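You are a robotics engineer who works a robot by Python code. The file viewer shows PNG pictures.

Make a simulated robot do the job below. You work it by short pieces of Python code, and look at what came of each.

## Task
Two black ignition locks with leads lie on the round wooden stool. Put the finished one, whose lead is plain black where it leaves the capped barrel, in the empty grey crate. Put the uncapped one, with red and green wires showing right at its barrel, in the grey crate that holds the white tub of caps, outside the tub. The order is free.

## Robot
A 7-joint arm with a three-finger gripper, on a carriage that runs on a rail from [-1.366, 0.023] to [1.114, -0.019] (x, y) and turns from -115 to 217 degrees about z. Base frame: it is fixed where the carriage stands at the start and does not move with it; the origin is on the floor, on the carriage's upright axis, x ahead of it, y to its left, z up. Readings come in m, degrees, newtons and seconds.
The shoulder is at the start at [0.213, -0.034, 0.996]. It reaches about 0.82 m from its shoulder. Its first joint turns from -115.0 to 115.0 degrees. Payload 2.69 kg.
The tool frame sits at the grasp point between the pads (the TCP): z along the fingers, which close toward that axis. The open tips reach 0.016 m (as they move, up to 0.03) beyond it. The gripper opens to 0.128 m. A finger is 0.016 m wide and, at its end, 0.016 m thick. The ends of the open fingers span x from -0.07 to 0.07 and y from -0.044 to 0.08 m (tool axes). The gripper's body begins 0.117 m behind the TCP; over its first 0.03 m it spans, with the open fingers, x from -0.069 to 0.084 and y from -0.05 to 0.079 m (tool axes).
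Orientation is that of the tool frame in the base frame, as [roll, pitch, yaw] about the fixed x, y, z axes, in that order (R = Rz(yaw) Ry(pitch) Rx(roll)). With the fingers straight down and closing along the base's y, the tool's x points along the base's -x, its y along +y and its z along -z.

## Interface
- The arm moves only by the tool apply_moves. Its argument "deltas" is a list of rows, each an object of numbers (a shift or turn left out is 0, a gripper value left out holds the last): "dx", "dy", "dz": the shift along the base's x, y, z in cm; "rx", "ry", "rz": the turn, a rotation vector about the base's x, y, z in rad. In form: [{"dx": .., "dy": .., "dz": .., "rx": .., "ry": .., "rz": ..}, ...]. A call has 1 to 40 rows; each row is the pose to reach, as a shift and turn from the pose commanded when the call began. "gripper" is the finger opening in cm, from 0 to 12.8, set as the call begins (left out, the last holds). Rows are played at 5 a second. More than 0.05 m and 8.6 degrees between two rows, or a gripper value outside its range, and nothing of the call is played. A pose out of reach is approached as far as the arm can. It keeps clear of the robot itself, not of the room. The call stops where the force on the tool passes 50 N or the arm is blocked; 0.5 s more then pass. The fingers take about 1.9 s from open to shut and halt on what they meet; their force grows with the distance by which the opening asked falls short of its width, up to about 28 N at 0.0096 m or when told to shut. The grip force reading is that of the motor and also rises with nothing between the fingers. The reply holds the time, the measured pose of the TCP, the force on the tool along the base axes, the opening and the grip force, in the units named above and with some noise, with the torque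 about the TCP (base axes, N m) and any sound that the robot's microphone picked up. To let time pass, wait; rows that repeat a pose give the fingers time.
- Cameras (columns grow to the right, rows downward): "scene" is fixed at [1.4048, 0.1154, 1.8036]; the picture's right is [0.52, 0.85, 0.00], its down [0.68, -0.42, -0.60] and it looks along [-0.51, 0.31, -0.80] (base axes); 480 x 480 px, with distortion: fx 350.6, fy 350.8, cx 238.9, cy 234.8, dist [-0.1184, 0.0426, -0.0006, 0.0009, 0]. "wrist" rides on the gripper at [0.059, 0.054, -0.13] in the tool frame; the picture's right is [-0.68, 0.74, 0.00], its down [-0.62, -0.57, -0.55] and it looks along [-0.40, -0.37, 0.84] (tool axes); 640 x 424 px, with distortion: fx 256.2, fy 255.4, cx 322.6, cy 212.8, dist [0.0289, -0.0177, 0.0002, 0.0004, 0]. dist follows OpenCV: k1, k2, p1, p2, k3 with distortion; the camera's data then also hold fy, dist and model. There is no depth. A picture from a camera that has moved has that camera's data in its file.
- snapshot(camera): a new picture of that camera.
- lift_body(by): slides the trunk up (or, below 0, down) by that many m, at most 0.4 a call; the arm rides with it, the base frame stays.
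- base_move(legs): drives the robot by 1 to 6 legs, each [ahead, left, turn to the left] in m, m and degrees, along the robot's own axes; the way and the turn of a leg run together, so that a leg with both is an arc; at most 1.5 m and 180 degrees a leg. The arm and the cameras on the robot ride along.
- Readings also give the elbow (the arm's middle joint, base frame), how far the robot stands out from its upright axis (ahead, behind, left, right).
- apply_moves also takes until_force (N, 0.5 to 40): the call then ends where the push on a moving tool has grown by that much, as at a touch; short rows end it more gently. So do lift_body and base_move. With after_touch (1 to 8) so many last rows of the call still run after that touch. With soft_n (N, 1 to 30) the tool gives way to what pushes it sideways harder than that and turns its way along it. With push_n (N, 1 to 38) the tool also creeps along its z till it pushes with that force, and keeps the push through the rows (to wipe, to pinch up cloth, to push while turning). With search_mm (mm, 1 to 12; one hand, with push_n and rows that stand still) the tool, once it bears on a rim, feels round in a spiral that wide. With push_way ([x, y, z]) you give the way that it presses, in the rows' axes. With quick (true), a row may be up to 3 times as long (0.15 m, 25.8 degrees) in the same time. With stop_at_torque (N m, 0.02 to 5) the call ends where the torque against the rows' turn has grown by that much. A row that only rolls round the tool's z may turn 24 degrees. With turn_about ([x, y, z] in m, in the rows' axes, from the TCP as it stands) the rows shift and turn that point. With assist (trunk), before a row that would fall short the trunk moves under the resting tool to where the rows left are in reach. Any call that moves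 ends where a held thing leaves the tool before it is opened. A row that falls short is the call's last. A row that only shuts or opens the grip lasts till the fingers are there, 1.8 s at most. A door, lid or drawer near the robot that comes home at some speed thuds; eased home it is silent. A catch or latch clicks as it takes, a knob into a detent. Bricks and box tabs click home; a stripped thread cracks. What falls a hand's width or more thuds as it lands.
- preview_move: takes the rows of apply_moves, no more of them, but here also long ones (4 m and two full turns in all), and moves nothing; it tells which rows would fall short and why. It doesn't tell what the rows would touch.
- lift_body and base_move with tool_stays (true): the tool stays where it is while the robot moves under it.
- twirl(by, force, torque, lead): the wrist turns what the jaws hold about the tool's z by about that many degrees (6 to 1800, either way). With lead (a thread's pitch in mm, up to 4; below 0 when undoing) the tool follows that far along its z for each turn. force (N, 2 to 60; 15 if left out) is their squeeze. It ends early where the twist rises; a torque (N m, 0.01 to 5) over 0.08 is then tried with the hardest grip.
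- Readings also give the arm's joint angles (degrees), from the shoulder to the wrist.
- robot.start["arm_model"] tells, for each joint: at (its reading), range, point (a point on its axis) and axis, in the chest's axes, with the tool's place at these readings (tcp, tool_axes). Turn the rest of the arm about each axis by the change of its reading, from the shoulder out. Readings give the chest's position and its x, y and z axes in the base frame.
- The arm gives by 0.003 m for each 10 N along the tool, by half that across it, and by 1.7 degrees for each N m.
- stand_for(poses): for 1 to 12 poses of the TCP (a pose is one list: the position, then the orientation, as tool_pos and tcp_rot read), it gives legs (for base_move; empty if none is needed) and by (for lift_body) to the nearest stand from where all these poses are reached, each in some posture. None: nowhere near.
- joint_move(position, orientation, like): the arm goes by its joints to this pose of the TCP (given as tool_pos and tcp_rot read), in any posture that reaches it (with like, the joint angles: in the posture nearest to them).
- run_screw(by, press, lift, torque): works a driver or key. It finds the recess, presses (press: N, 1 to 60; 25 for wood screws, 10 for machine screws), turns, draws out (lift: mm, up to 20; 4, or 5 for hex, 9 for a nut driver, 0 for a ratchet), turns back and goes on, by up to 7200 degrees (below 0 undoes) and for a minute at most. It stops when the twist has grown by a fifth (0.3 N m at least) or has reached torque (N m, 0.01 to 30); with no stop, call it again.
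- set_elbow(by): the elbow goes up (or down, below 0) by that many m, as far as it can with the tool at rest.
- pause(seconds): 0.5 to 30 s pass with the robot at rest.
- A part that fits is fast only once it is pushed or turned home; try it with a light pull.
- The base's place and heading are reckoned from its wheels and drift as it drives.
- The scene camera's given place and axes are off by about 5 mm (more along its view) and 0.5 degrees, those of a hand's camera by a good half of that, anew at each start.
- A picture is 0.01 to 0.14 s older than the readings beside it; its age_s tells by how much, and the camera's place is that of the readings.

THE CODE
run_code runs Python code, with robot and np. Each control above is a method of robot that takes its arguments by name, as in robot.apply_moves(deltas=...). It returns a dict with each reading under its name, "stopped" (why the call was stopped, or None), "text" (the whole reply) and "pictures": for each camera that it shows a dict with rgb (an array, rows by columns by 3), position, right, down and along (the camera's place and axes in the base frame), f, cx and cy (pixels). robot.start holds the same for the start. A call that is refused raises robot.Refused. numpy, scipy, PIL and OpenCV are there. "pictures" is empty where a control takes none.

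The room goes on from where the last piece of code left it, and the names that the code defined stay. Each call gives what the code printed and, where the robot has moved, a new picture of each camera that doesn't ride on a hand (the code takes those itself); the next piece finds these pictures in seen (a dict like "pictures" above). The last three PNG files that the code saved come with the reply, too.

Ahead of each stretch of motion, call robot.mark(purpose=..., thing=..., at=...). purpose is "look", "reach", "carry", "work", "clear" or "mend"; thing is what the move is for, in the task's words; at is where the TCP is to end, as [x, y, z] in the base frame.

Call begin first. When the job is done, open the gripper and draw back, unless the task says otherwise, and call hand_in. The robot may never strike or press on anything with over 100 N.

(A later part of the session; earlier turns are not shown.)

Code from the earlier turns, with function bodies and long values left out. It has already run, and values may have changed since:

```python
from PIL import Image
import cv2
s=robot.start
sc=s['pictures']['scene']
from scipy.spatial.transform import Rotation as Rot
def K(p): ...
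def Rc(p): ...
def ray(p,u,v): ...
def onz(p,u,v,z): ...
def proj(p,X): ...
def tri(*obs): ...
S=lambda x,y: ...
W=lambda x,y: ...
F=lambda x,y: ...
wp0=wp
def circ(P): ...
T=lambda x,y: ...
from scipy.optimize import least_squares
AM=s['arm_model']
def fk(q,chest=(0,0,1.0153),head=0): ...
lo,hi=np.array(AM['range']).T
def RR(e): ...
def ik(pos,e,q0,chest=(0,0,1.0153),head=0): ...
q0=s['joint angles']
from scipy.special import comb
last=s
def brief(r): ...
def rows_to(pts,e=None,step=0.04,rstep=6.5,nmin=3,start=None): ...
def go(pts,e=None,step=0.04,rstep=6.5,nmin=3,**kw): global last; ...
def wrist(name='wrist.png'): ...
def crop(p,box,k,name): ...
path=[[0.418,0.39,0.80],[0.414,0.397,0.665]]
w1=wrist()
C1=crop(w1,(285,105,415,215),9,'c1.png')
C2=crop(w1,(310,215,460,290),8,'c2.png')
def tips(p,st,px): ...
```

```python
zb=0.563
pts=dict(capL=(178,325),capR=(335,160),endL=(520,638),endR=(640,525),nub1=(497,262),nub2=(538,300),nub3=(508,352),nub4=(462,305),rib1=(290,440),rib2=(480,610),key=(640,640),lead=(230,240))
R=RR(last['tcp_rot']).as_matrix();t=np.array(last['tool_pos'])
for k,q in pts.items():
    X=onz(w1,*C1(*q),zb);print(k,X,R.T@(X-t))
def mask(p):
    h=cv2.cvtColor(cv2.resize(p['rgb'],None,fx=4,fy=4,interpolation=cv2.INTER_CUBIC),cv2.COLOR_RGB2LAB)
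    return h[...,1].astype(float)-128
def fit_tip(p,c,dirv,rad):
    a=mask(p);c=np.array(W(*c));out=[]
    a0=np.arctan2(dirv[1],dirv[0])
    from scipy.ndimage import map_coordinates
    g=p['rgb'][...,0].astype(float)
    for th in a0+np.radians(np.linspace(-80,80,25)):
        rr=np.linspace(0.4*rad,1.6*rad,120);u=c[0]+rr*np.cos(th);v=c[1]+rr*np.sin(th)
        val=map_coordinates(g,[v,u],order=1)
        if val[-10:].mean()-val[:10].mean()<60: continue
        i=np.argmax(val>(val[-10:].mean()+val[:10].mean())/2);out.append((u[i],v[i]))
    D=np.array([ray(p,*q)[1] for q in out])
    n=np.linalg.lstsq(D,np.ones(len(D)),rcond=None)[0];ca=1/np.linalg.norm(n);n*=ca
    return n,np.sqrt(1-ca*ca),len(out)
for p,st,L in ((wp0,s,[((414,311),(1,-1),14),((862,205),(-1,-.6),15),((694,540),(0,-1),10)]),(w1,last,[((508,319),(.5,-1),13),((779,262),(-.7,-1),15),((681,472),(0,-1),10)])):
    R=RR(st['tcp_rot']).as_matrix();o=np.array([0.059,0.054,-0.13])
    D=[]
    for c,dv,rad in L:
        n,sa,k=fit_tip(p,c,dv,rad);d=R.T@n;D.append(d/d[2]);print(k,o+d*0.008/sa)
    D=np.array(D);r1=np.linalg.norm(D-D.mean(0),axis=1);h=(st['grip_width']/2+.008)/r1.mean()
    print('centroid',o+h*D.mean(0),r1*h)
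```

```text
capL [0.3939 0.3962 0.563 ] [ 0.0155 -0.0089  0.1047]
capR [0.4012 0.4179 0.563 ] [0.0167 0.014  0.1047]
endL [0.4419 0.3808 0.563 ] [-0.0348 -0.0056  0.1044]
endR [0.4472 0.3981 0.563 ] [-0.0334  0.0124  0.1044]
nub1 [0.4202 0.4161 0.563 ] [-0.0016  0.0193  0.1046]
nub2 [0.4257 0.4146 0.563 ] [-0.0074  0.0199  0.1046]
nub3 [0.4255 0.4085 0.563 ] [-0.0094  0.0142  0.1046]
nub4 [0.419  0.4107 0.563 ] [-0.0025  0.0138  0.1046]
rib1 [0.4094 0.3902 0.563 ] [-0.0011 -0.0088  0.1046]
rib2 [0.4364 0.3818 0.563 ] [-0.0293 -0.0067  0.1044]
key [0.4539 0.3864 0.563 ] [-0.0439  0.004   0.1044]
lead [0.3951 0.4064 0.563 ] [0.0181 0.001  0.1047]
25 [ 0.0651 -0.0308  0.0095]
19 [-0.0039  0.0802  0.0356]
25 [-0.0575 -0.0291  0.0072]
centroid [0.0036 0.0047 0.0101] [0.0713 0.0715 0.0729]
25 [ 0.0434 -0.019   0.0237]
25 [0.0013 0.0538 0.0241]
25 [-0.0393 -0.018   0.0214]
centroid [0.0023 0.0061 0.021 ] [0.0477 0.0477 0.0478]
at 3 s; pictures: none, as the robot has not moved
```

```python
Rtc=RR(s['tcp_rot']).as_matrix().T@Rc(wp0)
def corr(p,off=(-0.0027,-0.0056,-0.002)):
    Rt=Rc(p)@Rtc.T;q=dict(p);q['position']=np.array(p['position'])+Rt@np.array(off);return q
a0,a1=corr(wp0),corr(w1)
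C0=crop(wp0,(365,0,485,120),9,'c0.png')
print('key tip fin',tri((a0,*W(952,69)),(a1,*C1(980,812))))
print('key head fin',tri((a0,*W(915,40)),(a1,*C1(722,788))))
print('key tip unc',tri((a0,*W(752,212)),(a1,*C2(85,497))))
print('red',tri((a0,*W(925,152)),(a1,*C2(712,192))))
for z in (.54,.55,.56):
    P=np.array([onz(a1,*W(*q),z) for q in [(556,3),(470,125),(440,250),(460,380),(560,503),(750,554),(1050,395),(1105,280),(1120,170),(1095,55),(1062,3)]]);
    Q=np.array([onz(a0,*W(*q),z) for q in [(695,20),(703,110),(745,195),(850,263),(1085,208),(1160,100),(1207,10)]])
    print(z,circ(P),circ(Q))
B={k:onz(a1,*C1(*q),0.565) for k,q in pts.items()}
e1=(B['capL']+B['capR'])/2;e2=(B['endL']+B['endR'])/2
print(e1,e2,(e1+e2)/2,np.degrees(np.arctan2(*(e1-e2)[[1,0]])))
```

```text
key tip fin (array([0.5037, 0.3761, 0.5587]), [0.0001, 0.0001])
key head fin (array([0.4737, 0.3655, 0.5588]), [0.0008, 0.0008])
key tip unc (array([0.4875, 0.2276, 0.5573]), [0.0007, 0.0007])
red (array([0.5323, 0.337 , 0.5734]), [0.0009, 0.0009])
0.54 (array([0.4826, 0.3918]), np.float64(0.17032207963258353)) (array([0.4857, 0.3979]), np.float64(0.16979652368077058))
0.55 (array([0.4786, 0.3946]), np.float64(0.16374558541172432)) (array([0.4832, 0.3938]), np.float64(0.16587779437416877))
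0.56 (array([0.4746, 0.3974]), np.float64(0.15716909119086056)) (array([0.4806, 0.3897]), np.float64(0.16195906506756633))
[0.398  0.4009 0.565 ] [0.445  0.3832 0.565 ] [0.4215 0.3921 0.565 ] 159.3801928233541
at 3 s; pictures: c0.png
```

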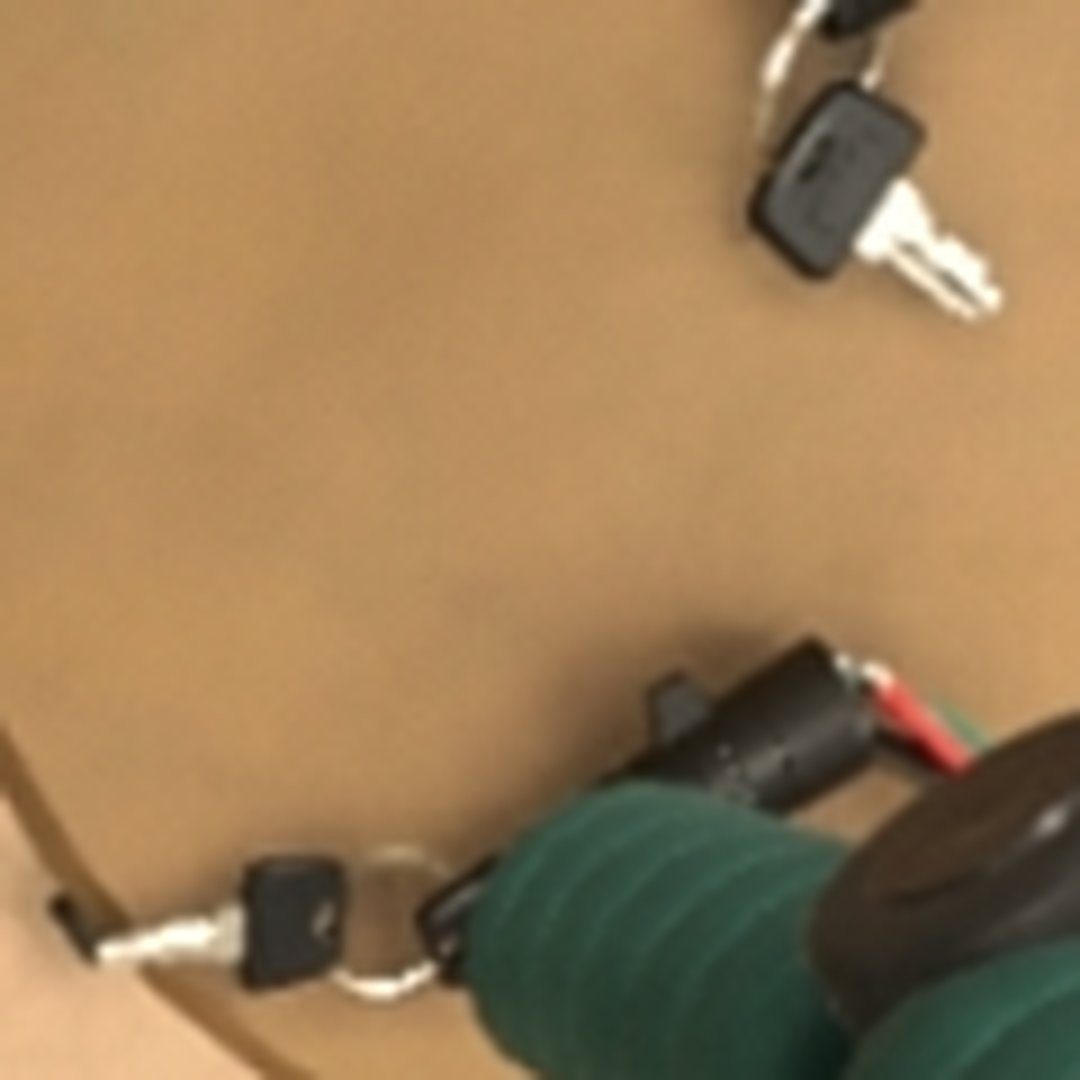

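```python
robot.mark(purpose='reach',thing='finished ignition lock',at=[0.4236,0.3977,0.583])
go([[0.4236,0.3977,0.615]],[180,0,219.4],rstep=8.3)
w2=wrist();a2=corr(w2)
print({k:proj(a2,v)[0]*2 for k,v in B.items()})
```

```text
{'stopped': None, 't': 5.5, 'tool_pos': [0.4253, 0.3972, 0.6134], 'tcp_rot': [179.8, 0.2, -140.5], 'force': [0.7, 0.1, -0.1], 'torque': [-0.01, -0.03, -0.01], 'grip_width': 0.0795, 'grip_force': 0.1, 'joint angles': [-12.8, -46.8, 69.2, 83.9, -7.7, 30.8, 12.2], 'elbow': [0.3578, 0.2766, 1.0855], "joints allow a turn about the tool's z of": [160.0, -180.0], 'trunk travel left (down, up)': [-0.633, 0.357], 'robot x, y, heading': [-0.0002, 0.0012, -0.0], 'stands out': [1.326, 1.578, 0.468, 0.219], 'chest position': [-0.0003, -0.0001, 1.0153]}
{'capL': array([629.6189, 246.5821]), 'capR': array([692.9081, 264.5009]), 'endL': array([599.3057, 372.9647]), 'endR': array([643.5319, 382.5074]), 'nub1': array([688.0532, 316.2902]), 'nub2': array([684.0046, 330.4715]), 'nub3': array([667.9653, 330.8076]), 'nub4': array([673.488 , 314.0984]), 'rib1': array([616.0229, 291.5835]), 'rib2': array([600.4856, 360.2396]), 'key': array([615.9137, 398.3939]), 'lead': array([659.2391, 248.6177])}
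at 6 s; pictures: scene, wrist.png
```

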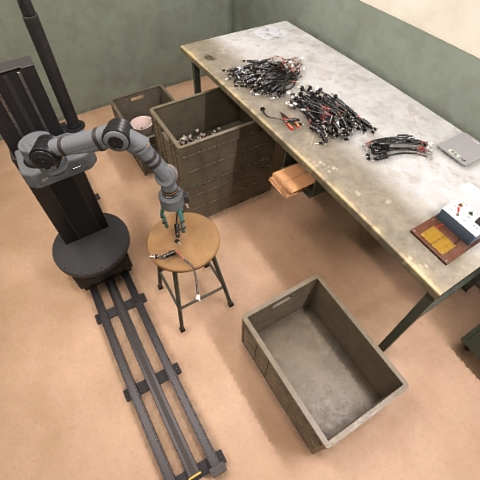

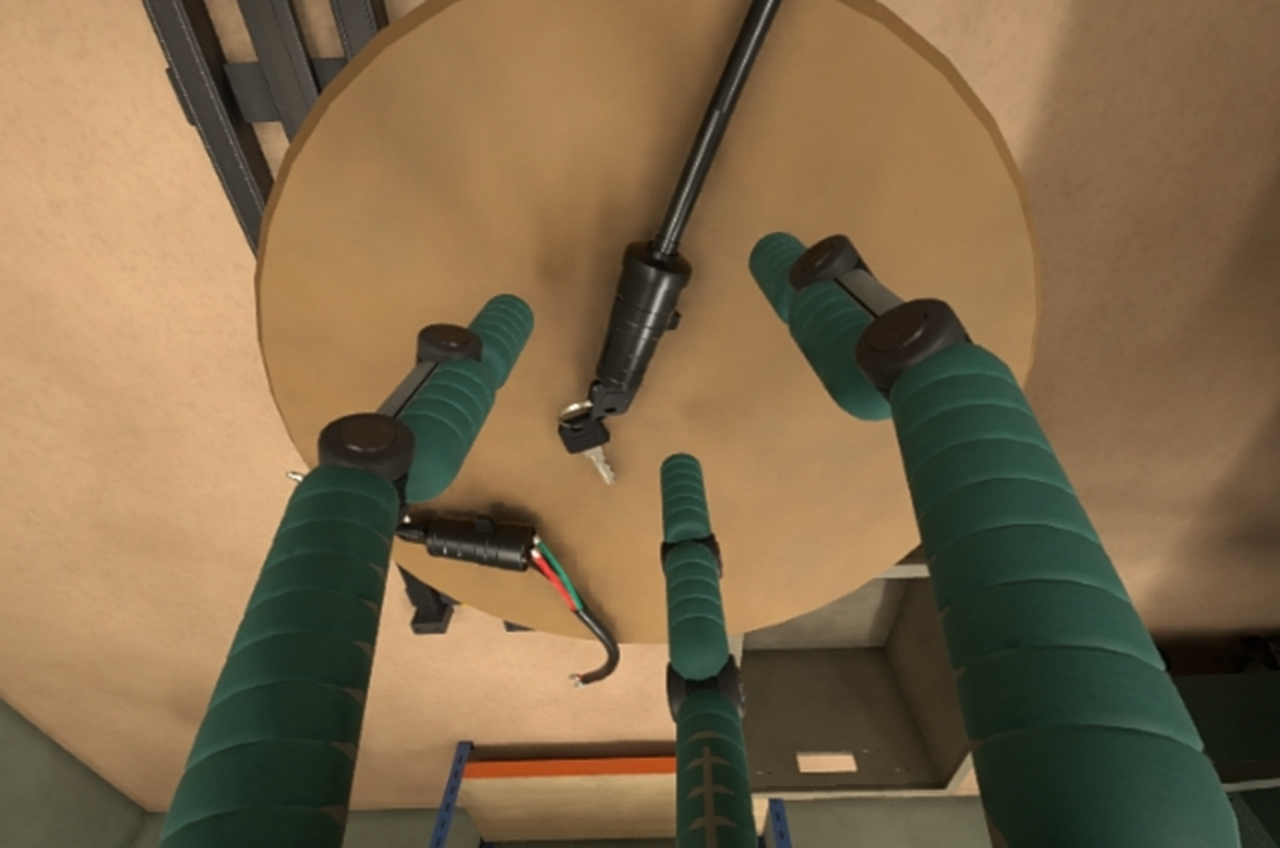

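```python
print('key tip fin',tri((a0,*C0(990,308)),(a1,*C1(980,812)),(a2,*W(611,484))))
print('key head fin',tri((a0,*C0(835,180)),(a1,*C1(722,788)),(a2,*W(584,435))))
print('key tip unc',tri((a0,*C0(100,955)),(a1,*C2(85,497)),(a2,*W(287,474))))
print('red end',tri((a1,*C2(1035,232)),(a2,*W(576,611))))
print('lead',tri((a1,*C1(230,240)),(a2,*W(664,250))))
for z in (.545,.55,.555,.56):
    P=np.array([onz(a1,*W(*q),z) for q in [(556,3),(470,125),(440,250),(460,380),(560,503),(750,554),(1050,395),(1105,280),(1120,170),(1095,55),(1062,3)]]);
    Q=np.array([onz(a2,*W(*q),z) for q in [(425,2),(320,97),(256,270),(275,415),(480,612),(640,643),(850,595),(1030,370),(1040,270),(1000,130),(880,3)]])
    print(z,circ(P),circ(Q))
C3=crop(w2,(265,110,365,250),8,'c3.png')
C4=crop(w2,(185,240,320,350),8,'c4.png')
print(w2['position'],last['tool_pos'])
```

```text
key tip fin (array([0.5029, 0.3748, 0.5597]), [0.001, 0.0017, 0.0017])
key head fin (array([0.4735, 0.3651, 0.5606]), [0.0011, 0.0013, 0.0013])
key tip unc (array([0.4871, 0.2278, 0.5598]), [0.0012, 0.0017, 0.0018])
red end (array([0.5832, 0.3479, 0.5687]), [0.0008, 0.0008])
lead (array([0.3951, 0.4014, 0.5691]), [0.0002, 0.0002])
0.545 (array([0.4806, 0.3932]), np.float64(0.1670338325221539)) (array([0.4829, 0.3917]), np.float64(0.1696312975982974))
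0.55 (array([0.4786, 0.3946]), np.float64(0.16374558541172432)) (array([0.4795, 0.3918]), np.float64(0.16541998820249815))
0.555 (array([0.4766, 0.396 ]), np.float64(0.16045733830129288)) (array([0.4762, 0.3919]), np.float64(0.16120867880670203))
0.56 (array([0.4746, 0.3974]), np.float64(0.15716909119086056)) (array([0.4729, 0.3921]), np.float64(0.15699736941090622))
[0.3434 0.3997 0.7444] [0.4253, 0.3972, 0.6134]
at 6 s; pictures: c3.png, c4.png
```

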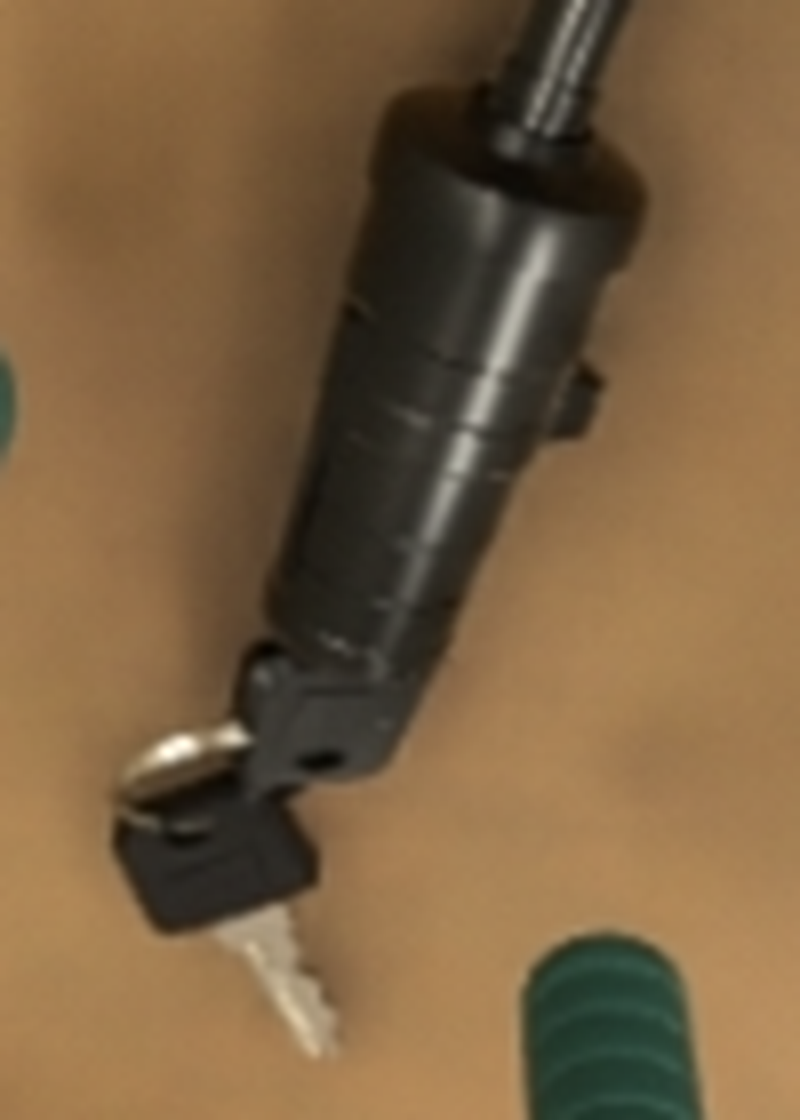

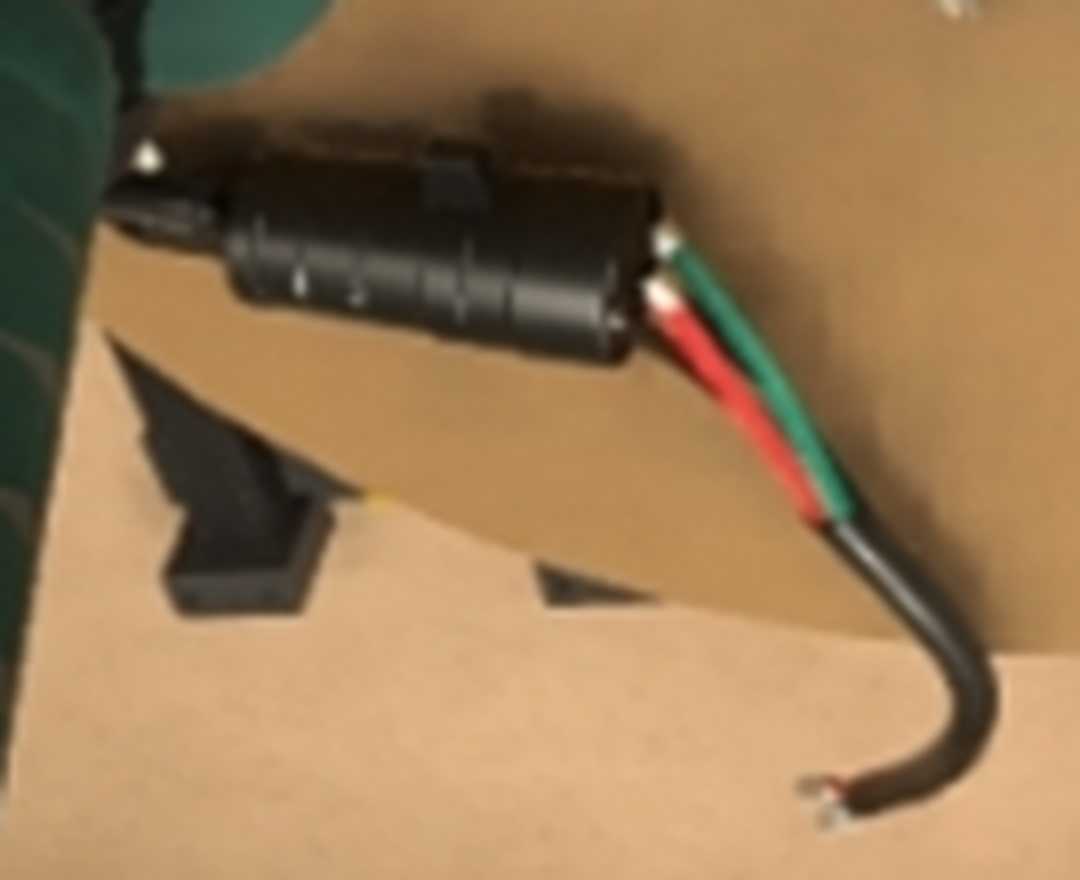

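```python
zb=0.568
e1=(onz(a2,*C3(385,110),zb)+onz(a2,*C3(648,195),zb))/2;e2=(onz(a2,*C3(265,615),zb)+onz(a2,*C3(442,660),zb))/2
f1=(onz(a1,*C1(178,325),zb)+onz(a1,*C1(335,160),zb))/2;f2=(onz(a1,*C1(520,638),zb)+onz(a1,*C1(640,525),zb))/2
print(e1,e2,f1,f2)
c=(e1+e2)/2*.7+(f1+f2)/2*.3;ang=np.degrees(np.arctan2(*(e1-e2+f1-f2)[[1,0]]));print(c,ang)
n=np.array([np.cos(np.radians(ang-90)),np.sin(np.radians(ang-90)),0])
g=c+0.006*n;g[2]=0.587;print(g)
assert np.linalg.norm(g[:2]-[0.4236,0.3977])<0.006 and abs(ang-159.4)<5
robot.mark(purpose='reach',thing='finished ignition lock',at=g.tolist())
go([g],[180,0,ang+60],nmin=4)
last=robot.apply_moves(deltas=[{}],gripper=0);brief(last)
w3=wrist()
```

```text
[0.3977 0.3998 0.568 ] [0.4437 0.3819 0.568 ] [0.3978 0.4017 0.568 ] [0.4441 0.3842 0.568 ]
[0.4208 0.3915 0.568 ] 159.0410811299163
[0.4229 0.3971 0.587 ]
{'stopped': None, 't': 6.7, 'tool_pos': [0.4237, 0.3961, 0.5858], 'tcp_rot': [-179.7, 0.0, -140.8], 'force': [0.4, 0.1, 0.5], 'torque': [0.01, 0.01, -0.01], 'grip_width': 0.0795, 'grip_force': 0.1, 'joint angles': [-14.1, -45.5, 73.8, 81.0, -7.9, 29.5, 13.2], 'elbow': [0.3558, 0.2838, 1.0631], "joints allow a turn about the tool's z of": [160.0, -180.0], 'trunk travel left (down, up)': [-0.633, 0.357], 'robot x, y, heading': [-0.0002, 0.0012, -0.0], 'stands out': [1.326, 1.578, 0.469, 0.219], 'chest position': [-0.0002, -0.0003, 1.0153]}
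{'stopped': None, 't': 8.1, 'tool_pos': [0.4235, 0.3962, 0.5858], 'tcp_rot': [-179.7, 0.0, -140.8], 'force': [-0.3, 0.3, 0.4], 'mean force': [-0.04, 0.02, 0.0], 'torque': [-0.03, -0.01, 0.03], 'grip_width': 0.0318, 'grip_force': 27.9, 'joint angles': [-14.1, -45.5, 73.7, 81.0, -7.9, 29.5, 13.2], 'elbow': [0.3558, 0.2838, 1.0631], "joints allow a turn about the tool's z of": [160.0, -180.0], 'trunk travel left (down, up)': [-0.633, 0.357], 'robot x, y, heading': [-0.0002, 0.0012, -0.0], 'stands out': [1.326, 1.578, 0.469, 0.219], 'chest position': [-0.0003, -0.0002, 1.0153]}
at 8 s; pictures: scene, wrist.png
```

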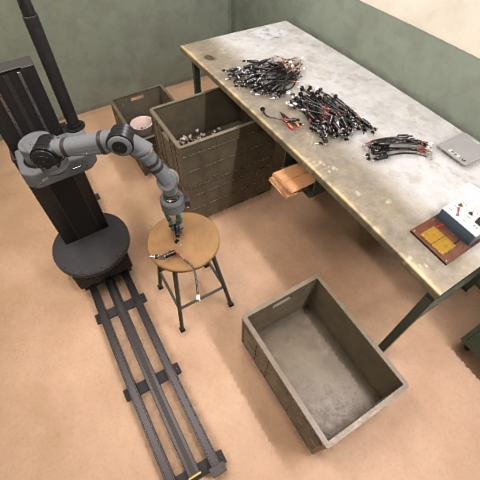

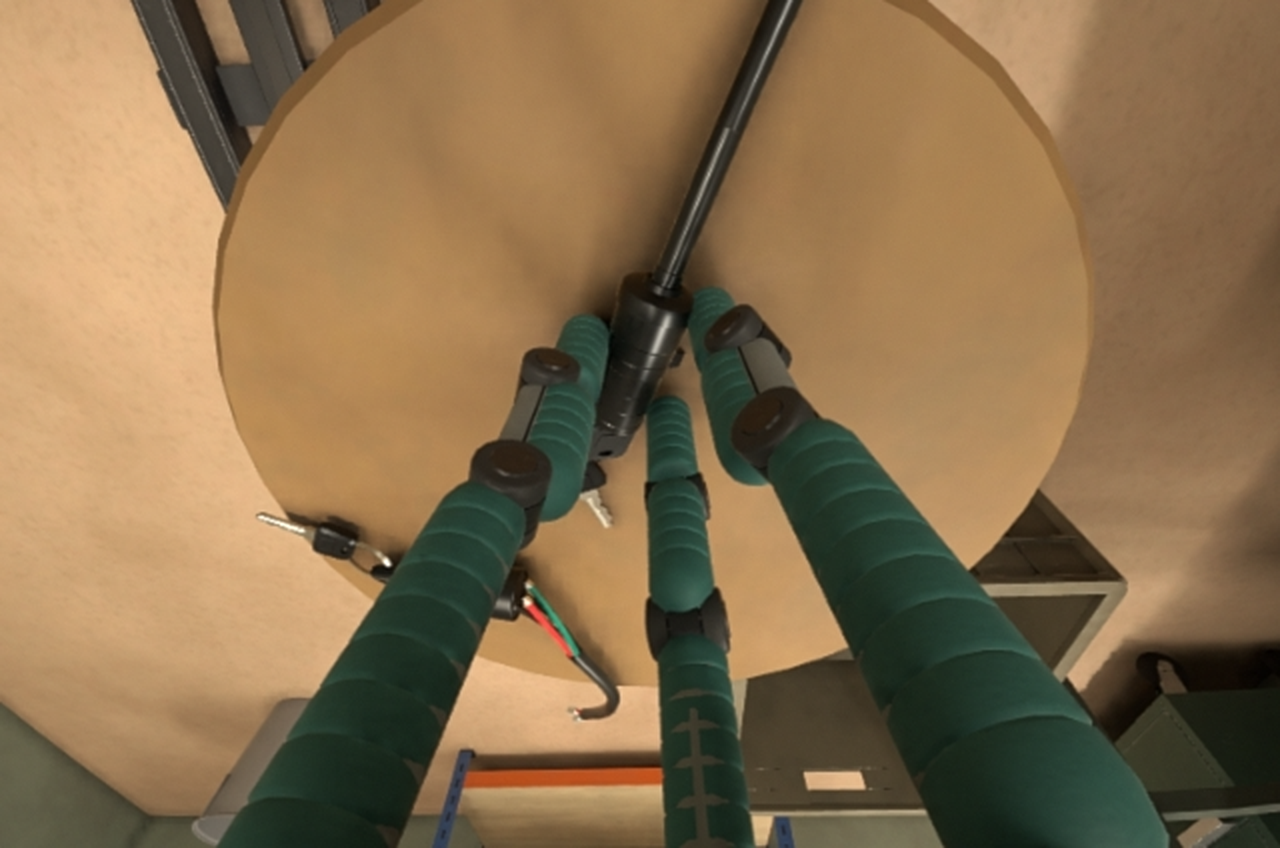

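```python
def clear_rim(P,box,h=0.33):
    x0,x1,y0,y1=box;u=np.linspace(0,1,80)[:,None]
    E=[]
    for m in (0,0.025):
        cs=np.array([[x0+m,y0+m,h],[x1-m,y0+m,h],[x1-m,y1-m,h],[x0+m,y1-m,h]])
        E+= [cs[i]*(1-u)+cs[(i+1)%4]*u for i in range(4)]
    E=np.vstack(E)
    return [round(float(np.min(np.linalg.norm((P[a]*(1-u)+P[b]*u)[:,None]-E[None],axis=2))),3) for a,b in ((2,3),(3,5),(5,7))]
qq=last['joint angles']
for ch in (.40,.45,.5,.55):
    q,e=ik([1.2,0.64,0.04],[180,0,235],qq,(1.09,-0.018,ch),45);P=fk(q,(1.09,-0.018,ch),45)[0];print(ch,q,e,P[3],clear_rim(P,(.85,1.48,.47,.90)))
path=[[0.4235,0.396,0.80],[0.44,0.395,0.82],[0.542,0.387,0.82]]
pv=robot.preview_move(deltas=rows_to(path,[180,0,190]))['text'];print(pv)
if 'every row' in pv:
    robot.mark(purpose='carry',thing='finished ignition lock to the empty grey crate',at=[1.2,0.64,0.045])
    rows=rows_to(path,[180,0,190],step=0.035)
    N=len(rows);rz=rows[-1]['rz']
    for k,r in enumerate(rows):
        t=np.clip(((k+1)/N-0.3)/0.7,0,1);r['rz']=float(rz*(3*t*t-2*t**3))
    last=robot.apply_moves(deltas=rows);brief(last)
    w4=wrist()
    s4=robot.snapshot(camera='scene')['pictures']['scene'];C5=crop(s4,(120,120,280,310),6,'c5.png')
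```

```text
0.4 [-17.8 -27.7  71.8  62.2 -14.2  53.7  21.3] 0.0 [1.2017 0.4479 0.4564] [0.128, 0.076, 0.145]
0.45 [-19.5 -25.5  79.8  57.1 -13.2  50.2  21.8] 0.0 [1.2    0.4551 0.4663] [0.137, 0.082, 0.145]
0.5 [-22.7 -21.4  89.2  48.6 -12.9  49.2  21.1] 0.0 [1.1965 0.4574 0.4689] [0.14, 0.084, 0.145]
0.55 [-29.3 -12.6 101.3  33.4 -13.9  52.8  18. ] 0.01 [1.1897 0.45   0.4593] [0.131, 0.078, 0.145]
every row is in reach
{'stopped': None, 't': 11.2, 'tool_pos': [0.541, 0.3871, 0.822], 'tcp_rot': [179.8, -0.1, -170.1], 'force': [0.4, 0.6, -1.4], 'torque': [0.01, -0.02, 0.01], 'grip_width': 0.0318, 'grip_force': 28.3, 'joint angles': [-19.7, -25.2, 51.1, 64.0, -21.4, 76.6, 13.5], 'elbow': [0.3801, 0.2288, 1.1686], "joints allow a turn about the tool's z of": [160.0, -180.0], 'trunk travel left (down, up)': [-0.633, 0.357], 'robot x, y, heading': [-0.0002, 0.0012, -0.0], 'stands out': [1.326, 1.578, 0.453, 0.218], 'chest position': [-0.0004, -0.0002, 1.0153]}
at 11 s; pictures: scene, wrist.png, c5.png
```

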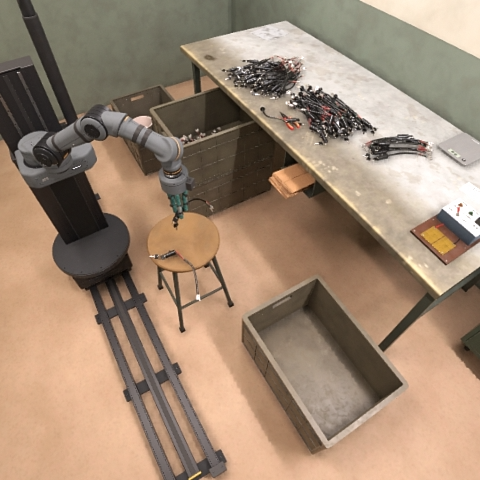

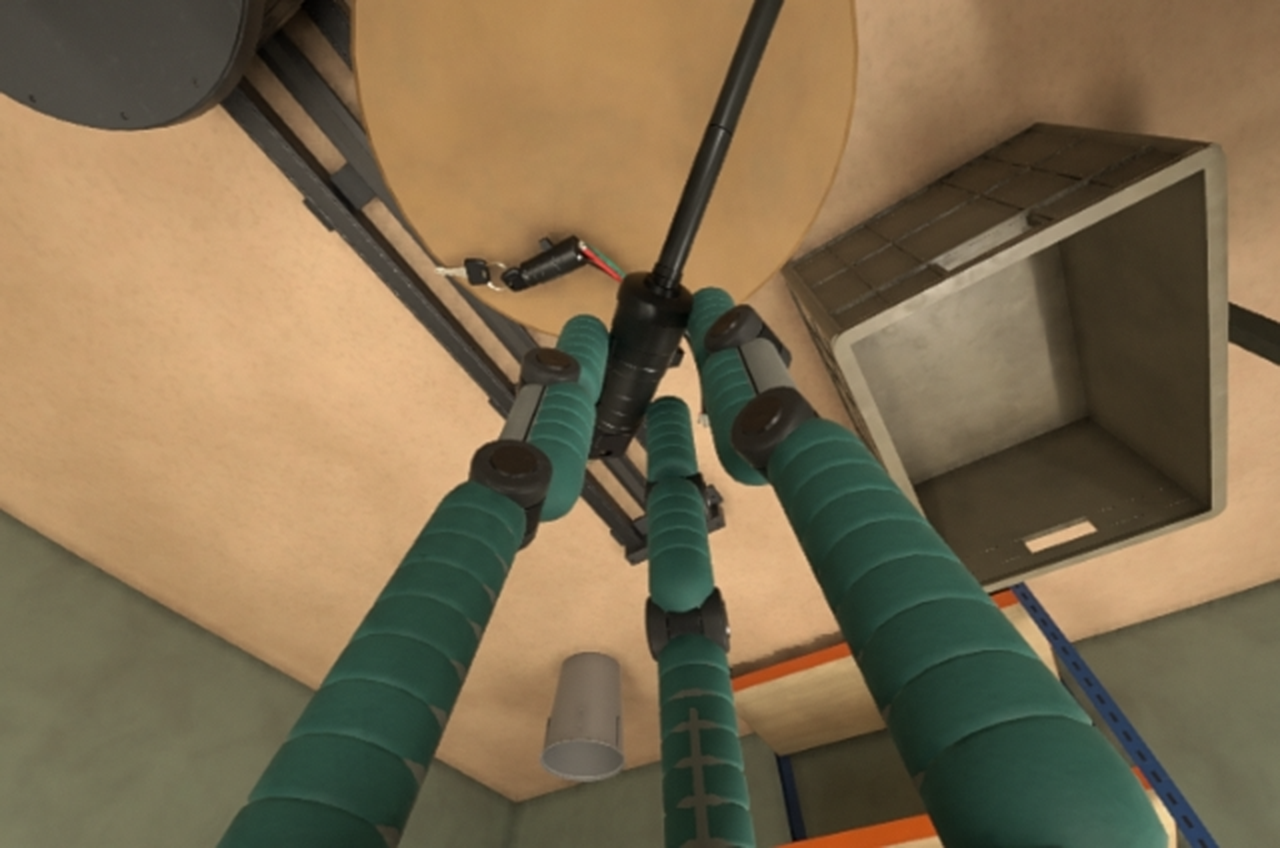

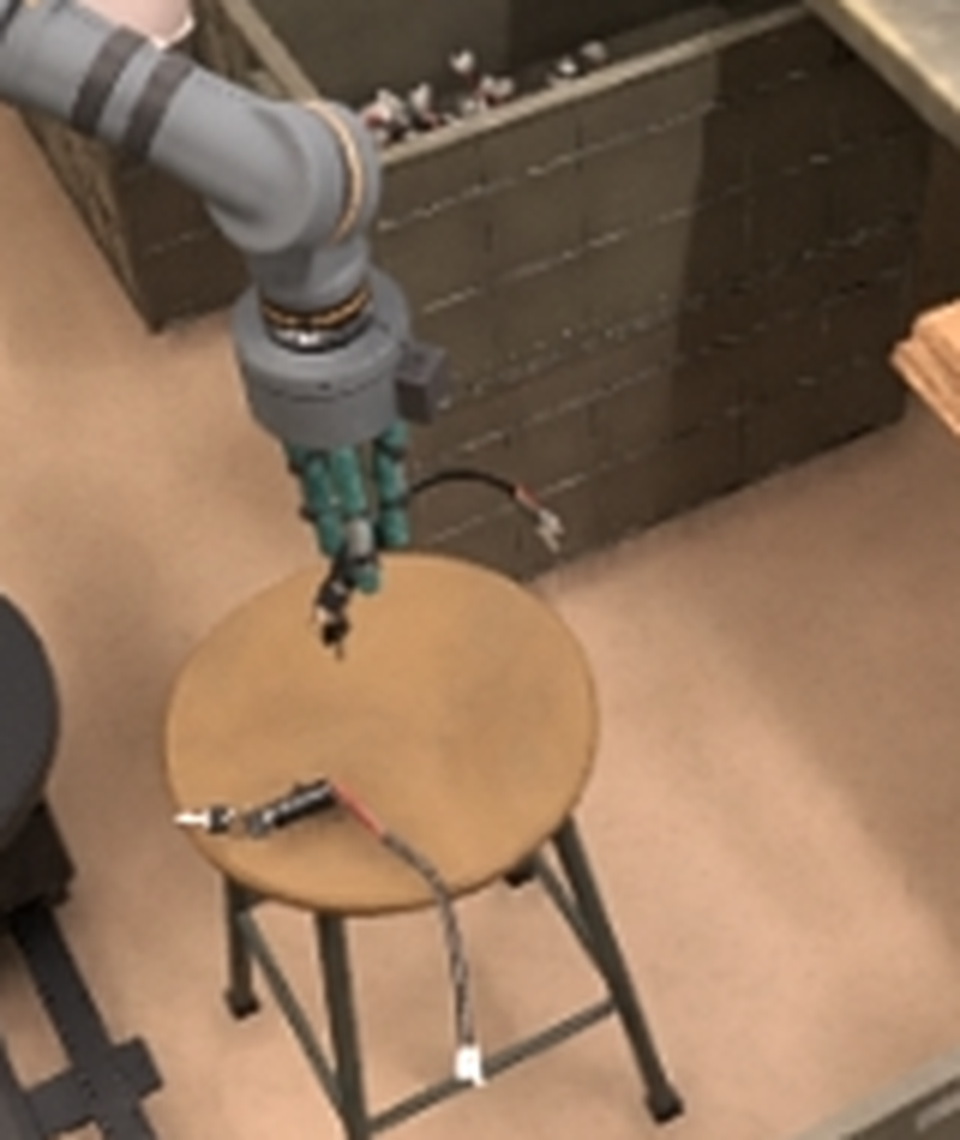

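```python
robot.mark(purpose='carry',thing='finished ignition lock to the empty grey crate',at=[1.2,0.64,0.045])
last=robot.base_move(legs=[[1.08,-0.018,45]]);brief(last);print(last['text'][:200])
w5=wrist()
```

```text
{'stopped': None, 't': 16.7, 'tool_pos': [1.0618, 0.6428, 0.8217], 'tcp_rot': [179.8, 0.0, -124.0], 'force': [1.0, -0.7, -0.2], 'torque': [-0.04, -0.02, -0.02], 'grip_width': 0.0318, 'grip_force': 28.0, 'joint angles': [-19.7, -25.3, 51.1, 64.0, -21.3, 76.4, 13.5], 'elbow': [1.0668, 0.4161, 1.1702], 'trunk travel left (down, up)': [-0.633, 0.357], 'robot x, y, heading': [0.9657, -0.0154, 46.1], 'stands out': [0.606, 1.826, 1.938, 0.345], 'chest position': [0.9662, -0.0152, 1.0157], 'cut short': 'leg 1'}
t: 16.7
tool_pos: [1.0618, 0.6428, 0.8217]
tcp_rot: [179.8, 0.0, -124.0]
force: [1.0, -0.7, -0.2]
torque: [-0.04, -0.02, -0.02]
grip_width: 0.0318
grip_force: 28.0
joint angles: [-19.7, -25.3, 51.1, 6
at 17 s; pictures: scene, wrist.png
```

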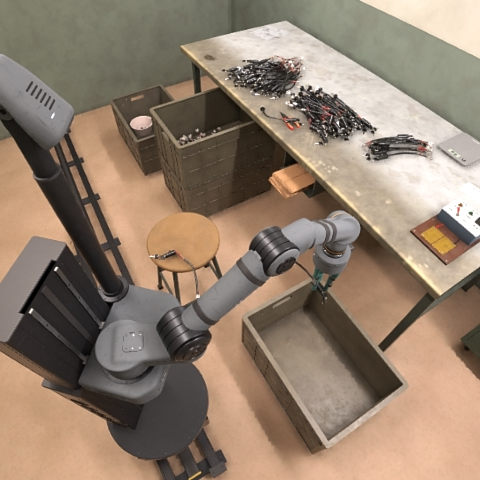

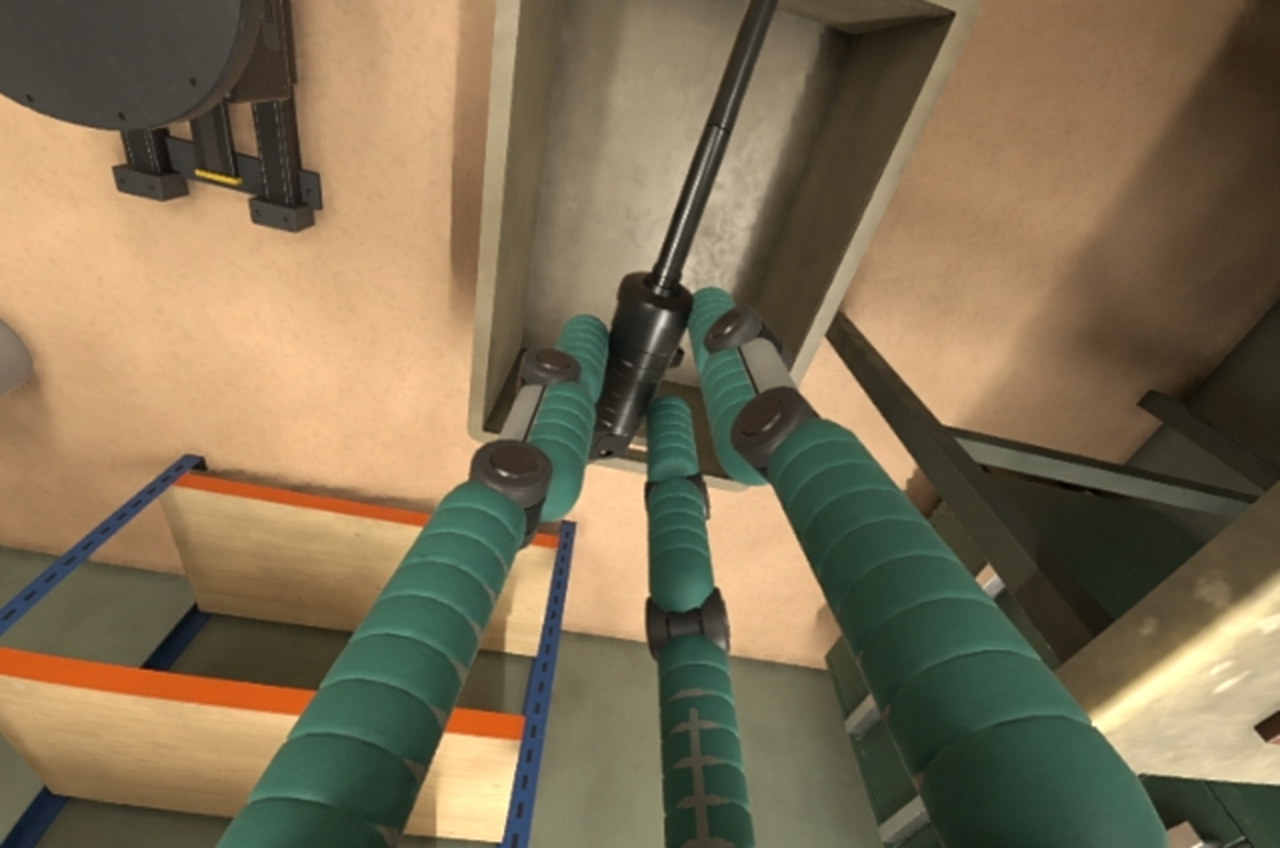

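```python
a4,a5=corr(w4),corr(w5);s5=seen['scene']
print('corner x0y1 inner',tri((a4,*W(1204,170)),(a5,*W(954,13))))
print('floor x0y1',tri((sc,*F(918,920)),(a5,*W(855,36))))
for z in (.32,):
    print([onz(a4,*W(*q),z) for q in [(850,346),(1204,170),(1211,510)]])
    print([onz(a5,*W(*q),z) for q in [(954,13),(483,431),(520,5),(725,477)]])
for z in (0.01,.02,.03): print('floor corner',onz(a4,*W(1088,418),z),onz(a5,*W(855,36),z),onz(a5,*W(523,345),z))
def onplane(p,u,v,P0,ang):
    o,d=ray(p,u,v);n=np.array([-np.sin(np.radians(ang)),np.cos(np.radians(ang)),0]);return o+d*((np.array(P0)-o)@n)/(d@n)
X=onplane(s4,*C5(557,548),[0.539,0.378,0.8],130);print('lead end',X,X-[0.541,0.387,0.822])
C6=crop(s5,(250,220,370,330),8,'c6.png')
qq=last['joint angles']
for ch in (.42,.45,.48):
    q,e=ik([1.19,0.63,0.04],[180,0,236],qq,(0.966,-0.015,ch),46.1);P=fk(q,(0.966,-0.015,ch),46.1)[0];print(ch,q,e,P[3],clear_rim(P,(.85,1.48,.47,.90)))
```

```text
corner x0y1 inner (array([0.864 , 0.8916, 0.3393]), [0.0015, 0.0015])
floor x0y1 (array([ 0.8277,  0.9545, -0.1617]), [0.0048, 0.0048])
[array([0.8674, 0.5007, 0.32  ]), array([0.876 , 0.9081, 0.32  ]), array([1.4709, 0.8946, 0.32  ])]
[array([0.8607, 0.8985, 0.32  ]), array([1.4554, 0.4861, 0.32  ]), array([0.9506, 0.4915, 0.32  ]), array([1.457 , 0.8633, 0.32  ])]
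floor corner [1.4983 0.907  0.01  ] [0.855  0.9067 0.01  ] [1.4559 0.484  0.01  ]
floor corner [1.4875 0.9019 0.02  ] [0.8564 0.9037 0.02  ] [1.451  0.4854 0.02  ]
floor corner [1.4767 0.8968 0.03  ] [0.8579 0.9007 0.03  ] [1.4461 0.4869 0.03  ]
lead end [0.347  0.6068 0.4646] [-0.194   0.2198 -0.3574]
0.42 [-11.5 -20.6  75.8  58.1 -14.2  53.8   7.9] 0.0 [1.1504 0.4419 0.4564] [0.13, 0.071, 0.135]
0.45 [-12.5 -19.3  81.   54.2 -13.8  52.3   8.1] 0.0 [1.15   0.4451 0.4603] [0.133, 0.073, 0.135]
0.48 [-14.  -17.3  86.7  48.9 -13.7  51.8   7.7] 0.0 [1.1488 0.4462 0.4615] [0.134, 0.074, 0.135]
at 17 s; pictures: c6.png
```

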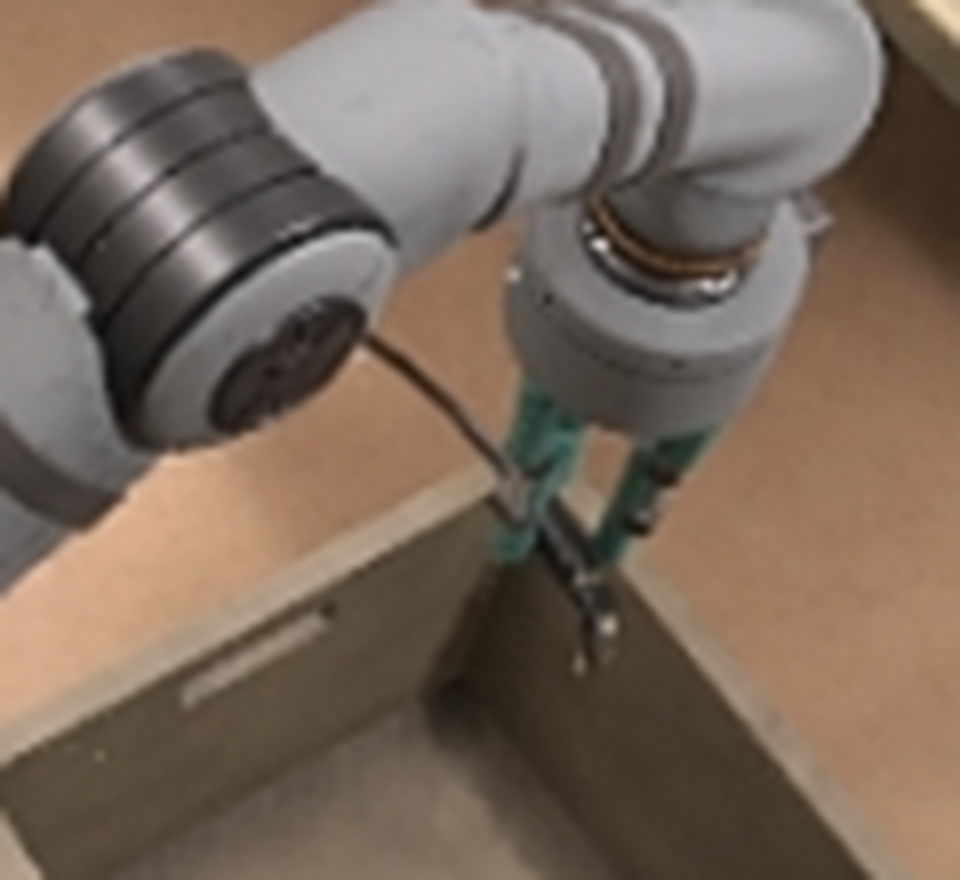

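```python
a3=corr(w3)
print('unc lead end',tri((a0,*W(985,341)),(a2,*W(574,680)),(a3,*W(574,714)),(a4,*W(704,420)),(sc,*S(615,975))))
# finished lead end in the tool frame, from the two scene views
def in_tool(p,st):
    R=RR(st[1]).as_matrix();q=dict(p);q['position']=R.T@(np.array(p['position'])+[-.002,.008,.012]-st[0])
    for k in('right','down','along'):q[k]=R.T@p[k]
    return q
t0=in_tool(sc,(np.array([0.4235,0.3962,0.5858]),[180,0,-140.8]));t4=in_tool(s4,(np.array([0.541,0.3871,0.822]),[180,0,-170.1]))
X,res=tri((t0,*S(525,160)),(t4,*C5(557,548)));print(X,res,RR(last['tcp_rot']).apply(X))
for z in (.72,.68,.64,.6):
    X=onz(s4,*C5(557,548),z)-[0.541,0.387,0.81];print(z,Rot.from_euler('z',46,degrees=True).apply(X),np.linalg.norm(X))
print(robot.preview_move(deltas=rows_to([[1.19,0.635,0.82],[1.19,0.635,0.72]],[180,0,241]))['text'])
```

```text
unc lead end (array([0.7552, 0.3185, 0.5036]), [0.0069, 0.0029, 0.003, 0.0032, 0.0058])
[0.0231 0.1705 0.1141] [0.0334, 0.0334] [-0.1546  0.0764 -0.1135]
0.72 [-0.0853  0.0932 -0.09  ] 0.1551003548303944
0.68 [-0.1178  0.0806 -0.13  ] 0.19308527054833918
0.64 [-0.1503  0.0681 -0.17  ] 0.23693007804029745
0.6 [-0.1828  0.0556 -0.21  ] 0.2839329861091921
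every row is in reach
at 17 s; pictures: scene
```

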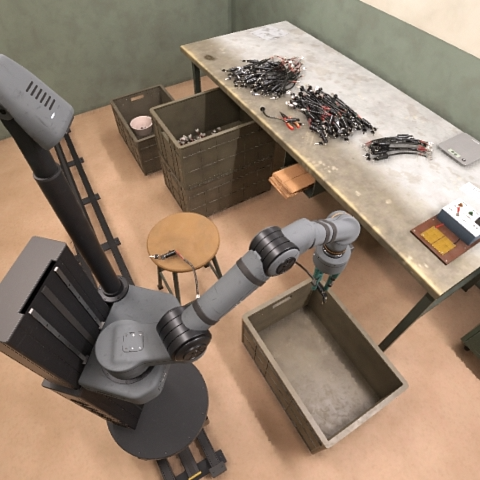

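```python
robot.mark(purpose='carry',thing='finished ignition lock to the empty grey crate',at=[1.19,0.635,0.045])
go([[1.15,0.64,0.81],[1.15,0.64,0.76]],[180,0,238])
last=robot.lift_body(by=-0.36);brief(last)
w6=wrist()
s6=robot.snapshot(camera='scene')['pictures']['scene'];C7=crop(s6,(220,260,420,460),5,'c7.png')
```

```text
{'stopped': None, 't': 18.2, 'tool_pos': [1.1522, 0.6403, 0.7599], 'tcp_rot': [180.0, 0.3, -122.3], 'force': [0.3, 0.1, -0.8], 'torque': [0.01, -0.04, 0.02], 'grip_width': 0.0318, 'grip_force': 27.9, 'joint angles': [-14.0, -22.2, 58.9, 63.3, -18.6, 67.6, 5.9], 'elbow': [1.1192, 0.4227, 1.1338], "joints allow a turn about the tool's z of": [170.0, -170.0], 'trunk travel left (down, up)': [-0.633, 0.357], 'robot x, y, heading': [0.9655, -0.0154, 46.1], 'stands out': [0.664, 1.827, 1.937, 0.345], 'chest position': [0.9644, -0.0151, 1.0158]}
{'stopped': None, 't': 22.7, 'tool_pos': [1.1526, 0.639, 0.3999], 'tcp_rot': [180.0, 0.3, -122.3], 'force': [0.1, -0.1, -0.3], 'torque': [0.04, -0.02, -0.01], 'grip_width': 0.0318, 'grip_force': 27.8, 'joint angles': [-13.5, -22.8, 59.0, 63.1, -18.7, 67.8, 5.9], 'elbow': [1.1251, 0.4252, 0.7752], 'trunk travel left (down, up)': [-0.273, 0.717], 'robot x, y, heading': [0.9655, -0.0154, 46.1], 'stands out': [0.664, 1.827, 1.937, 0.345], 'chest position': [0.9651, -0.0158, 0.6571]}
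at 23 s; pictures: scene, wrist.png, c7.png
```

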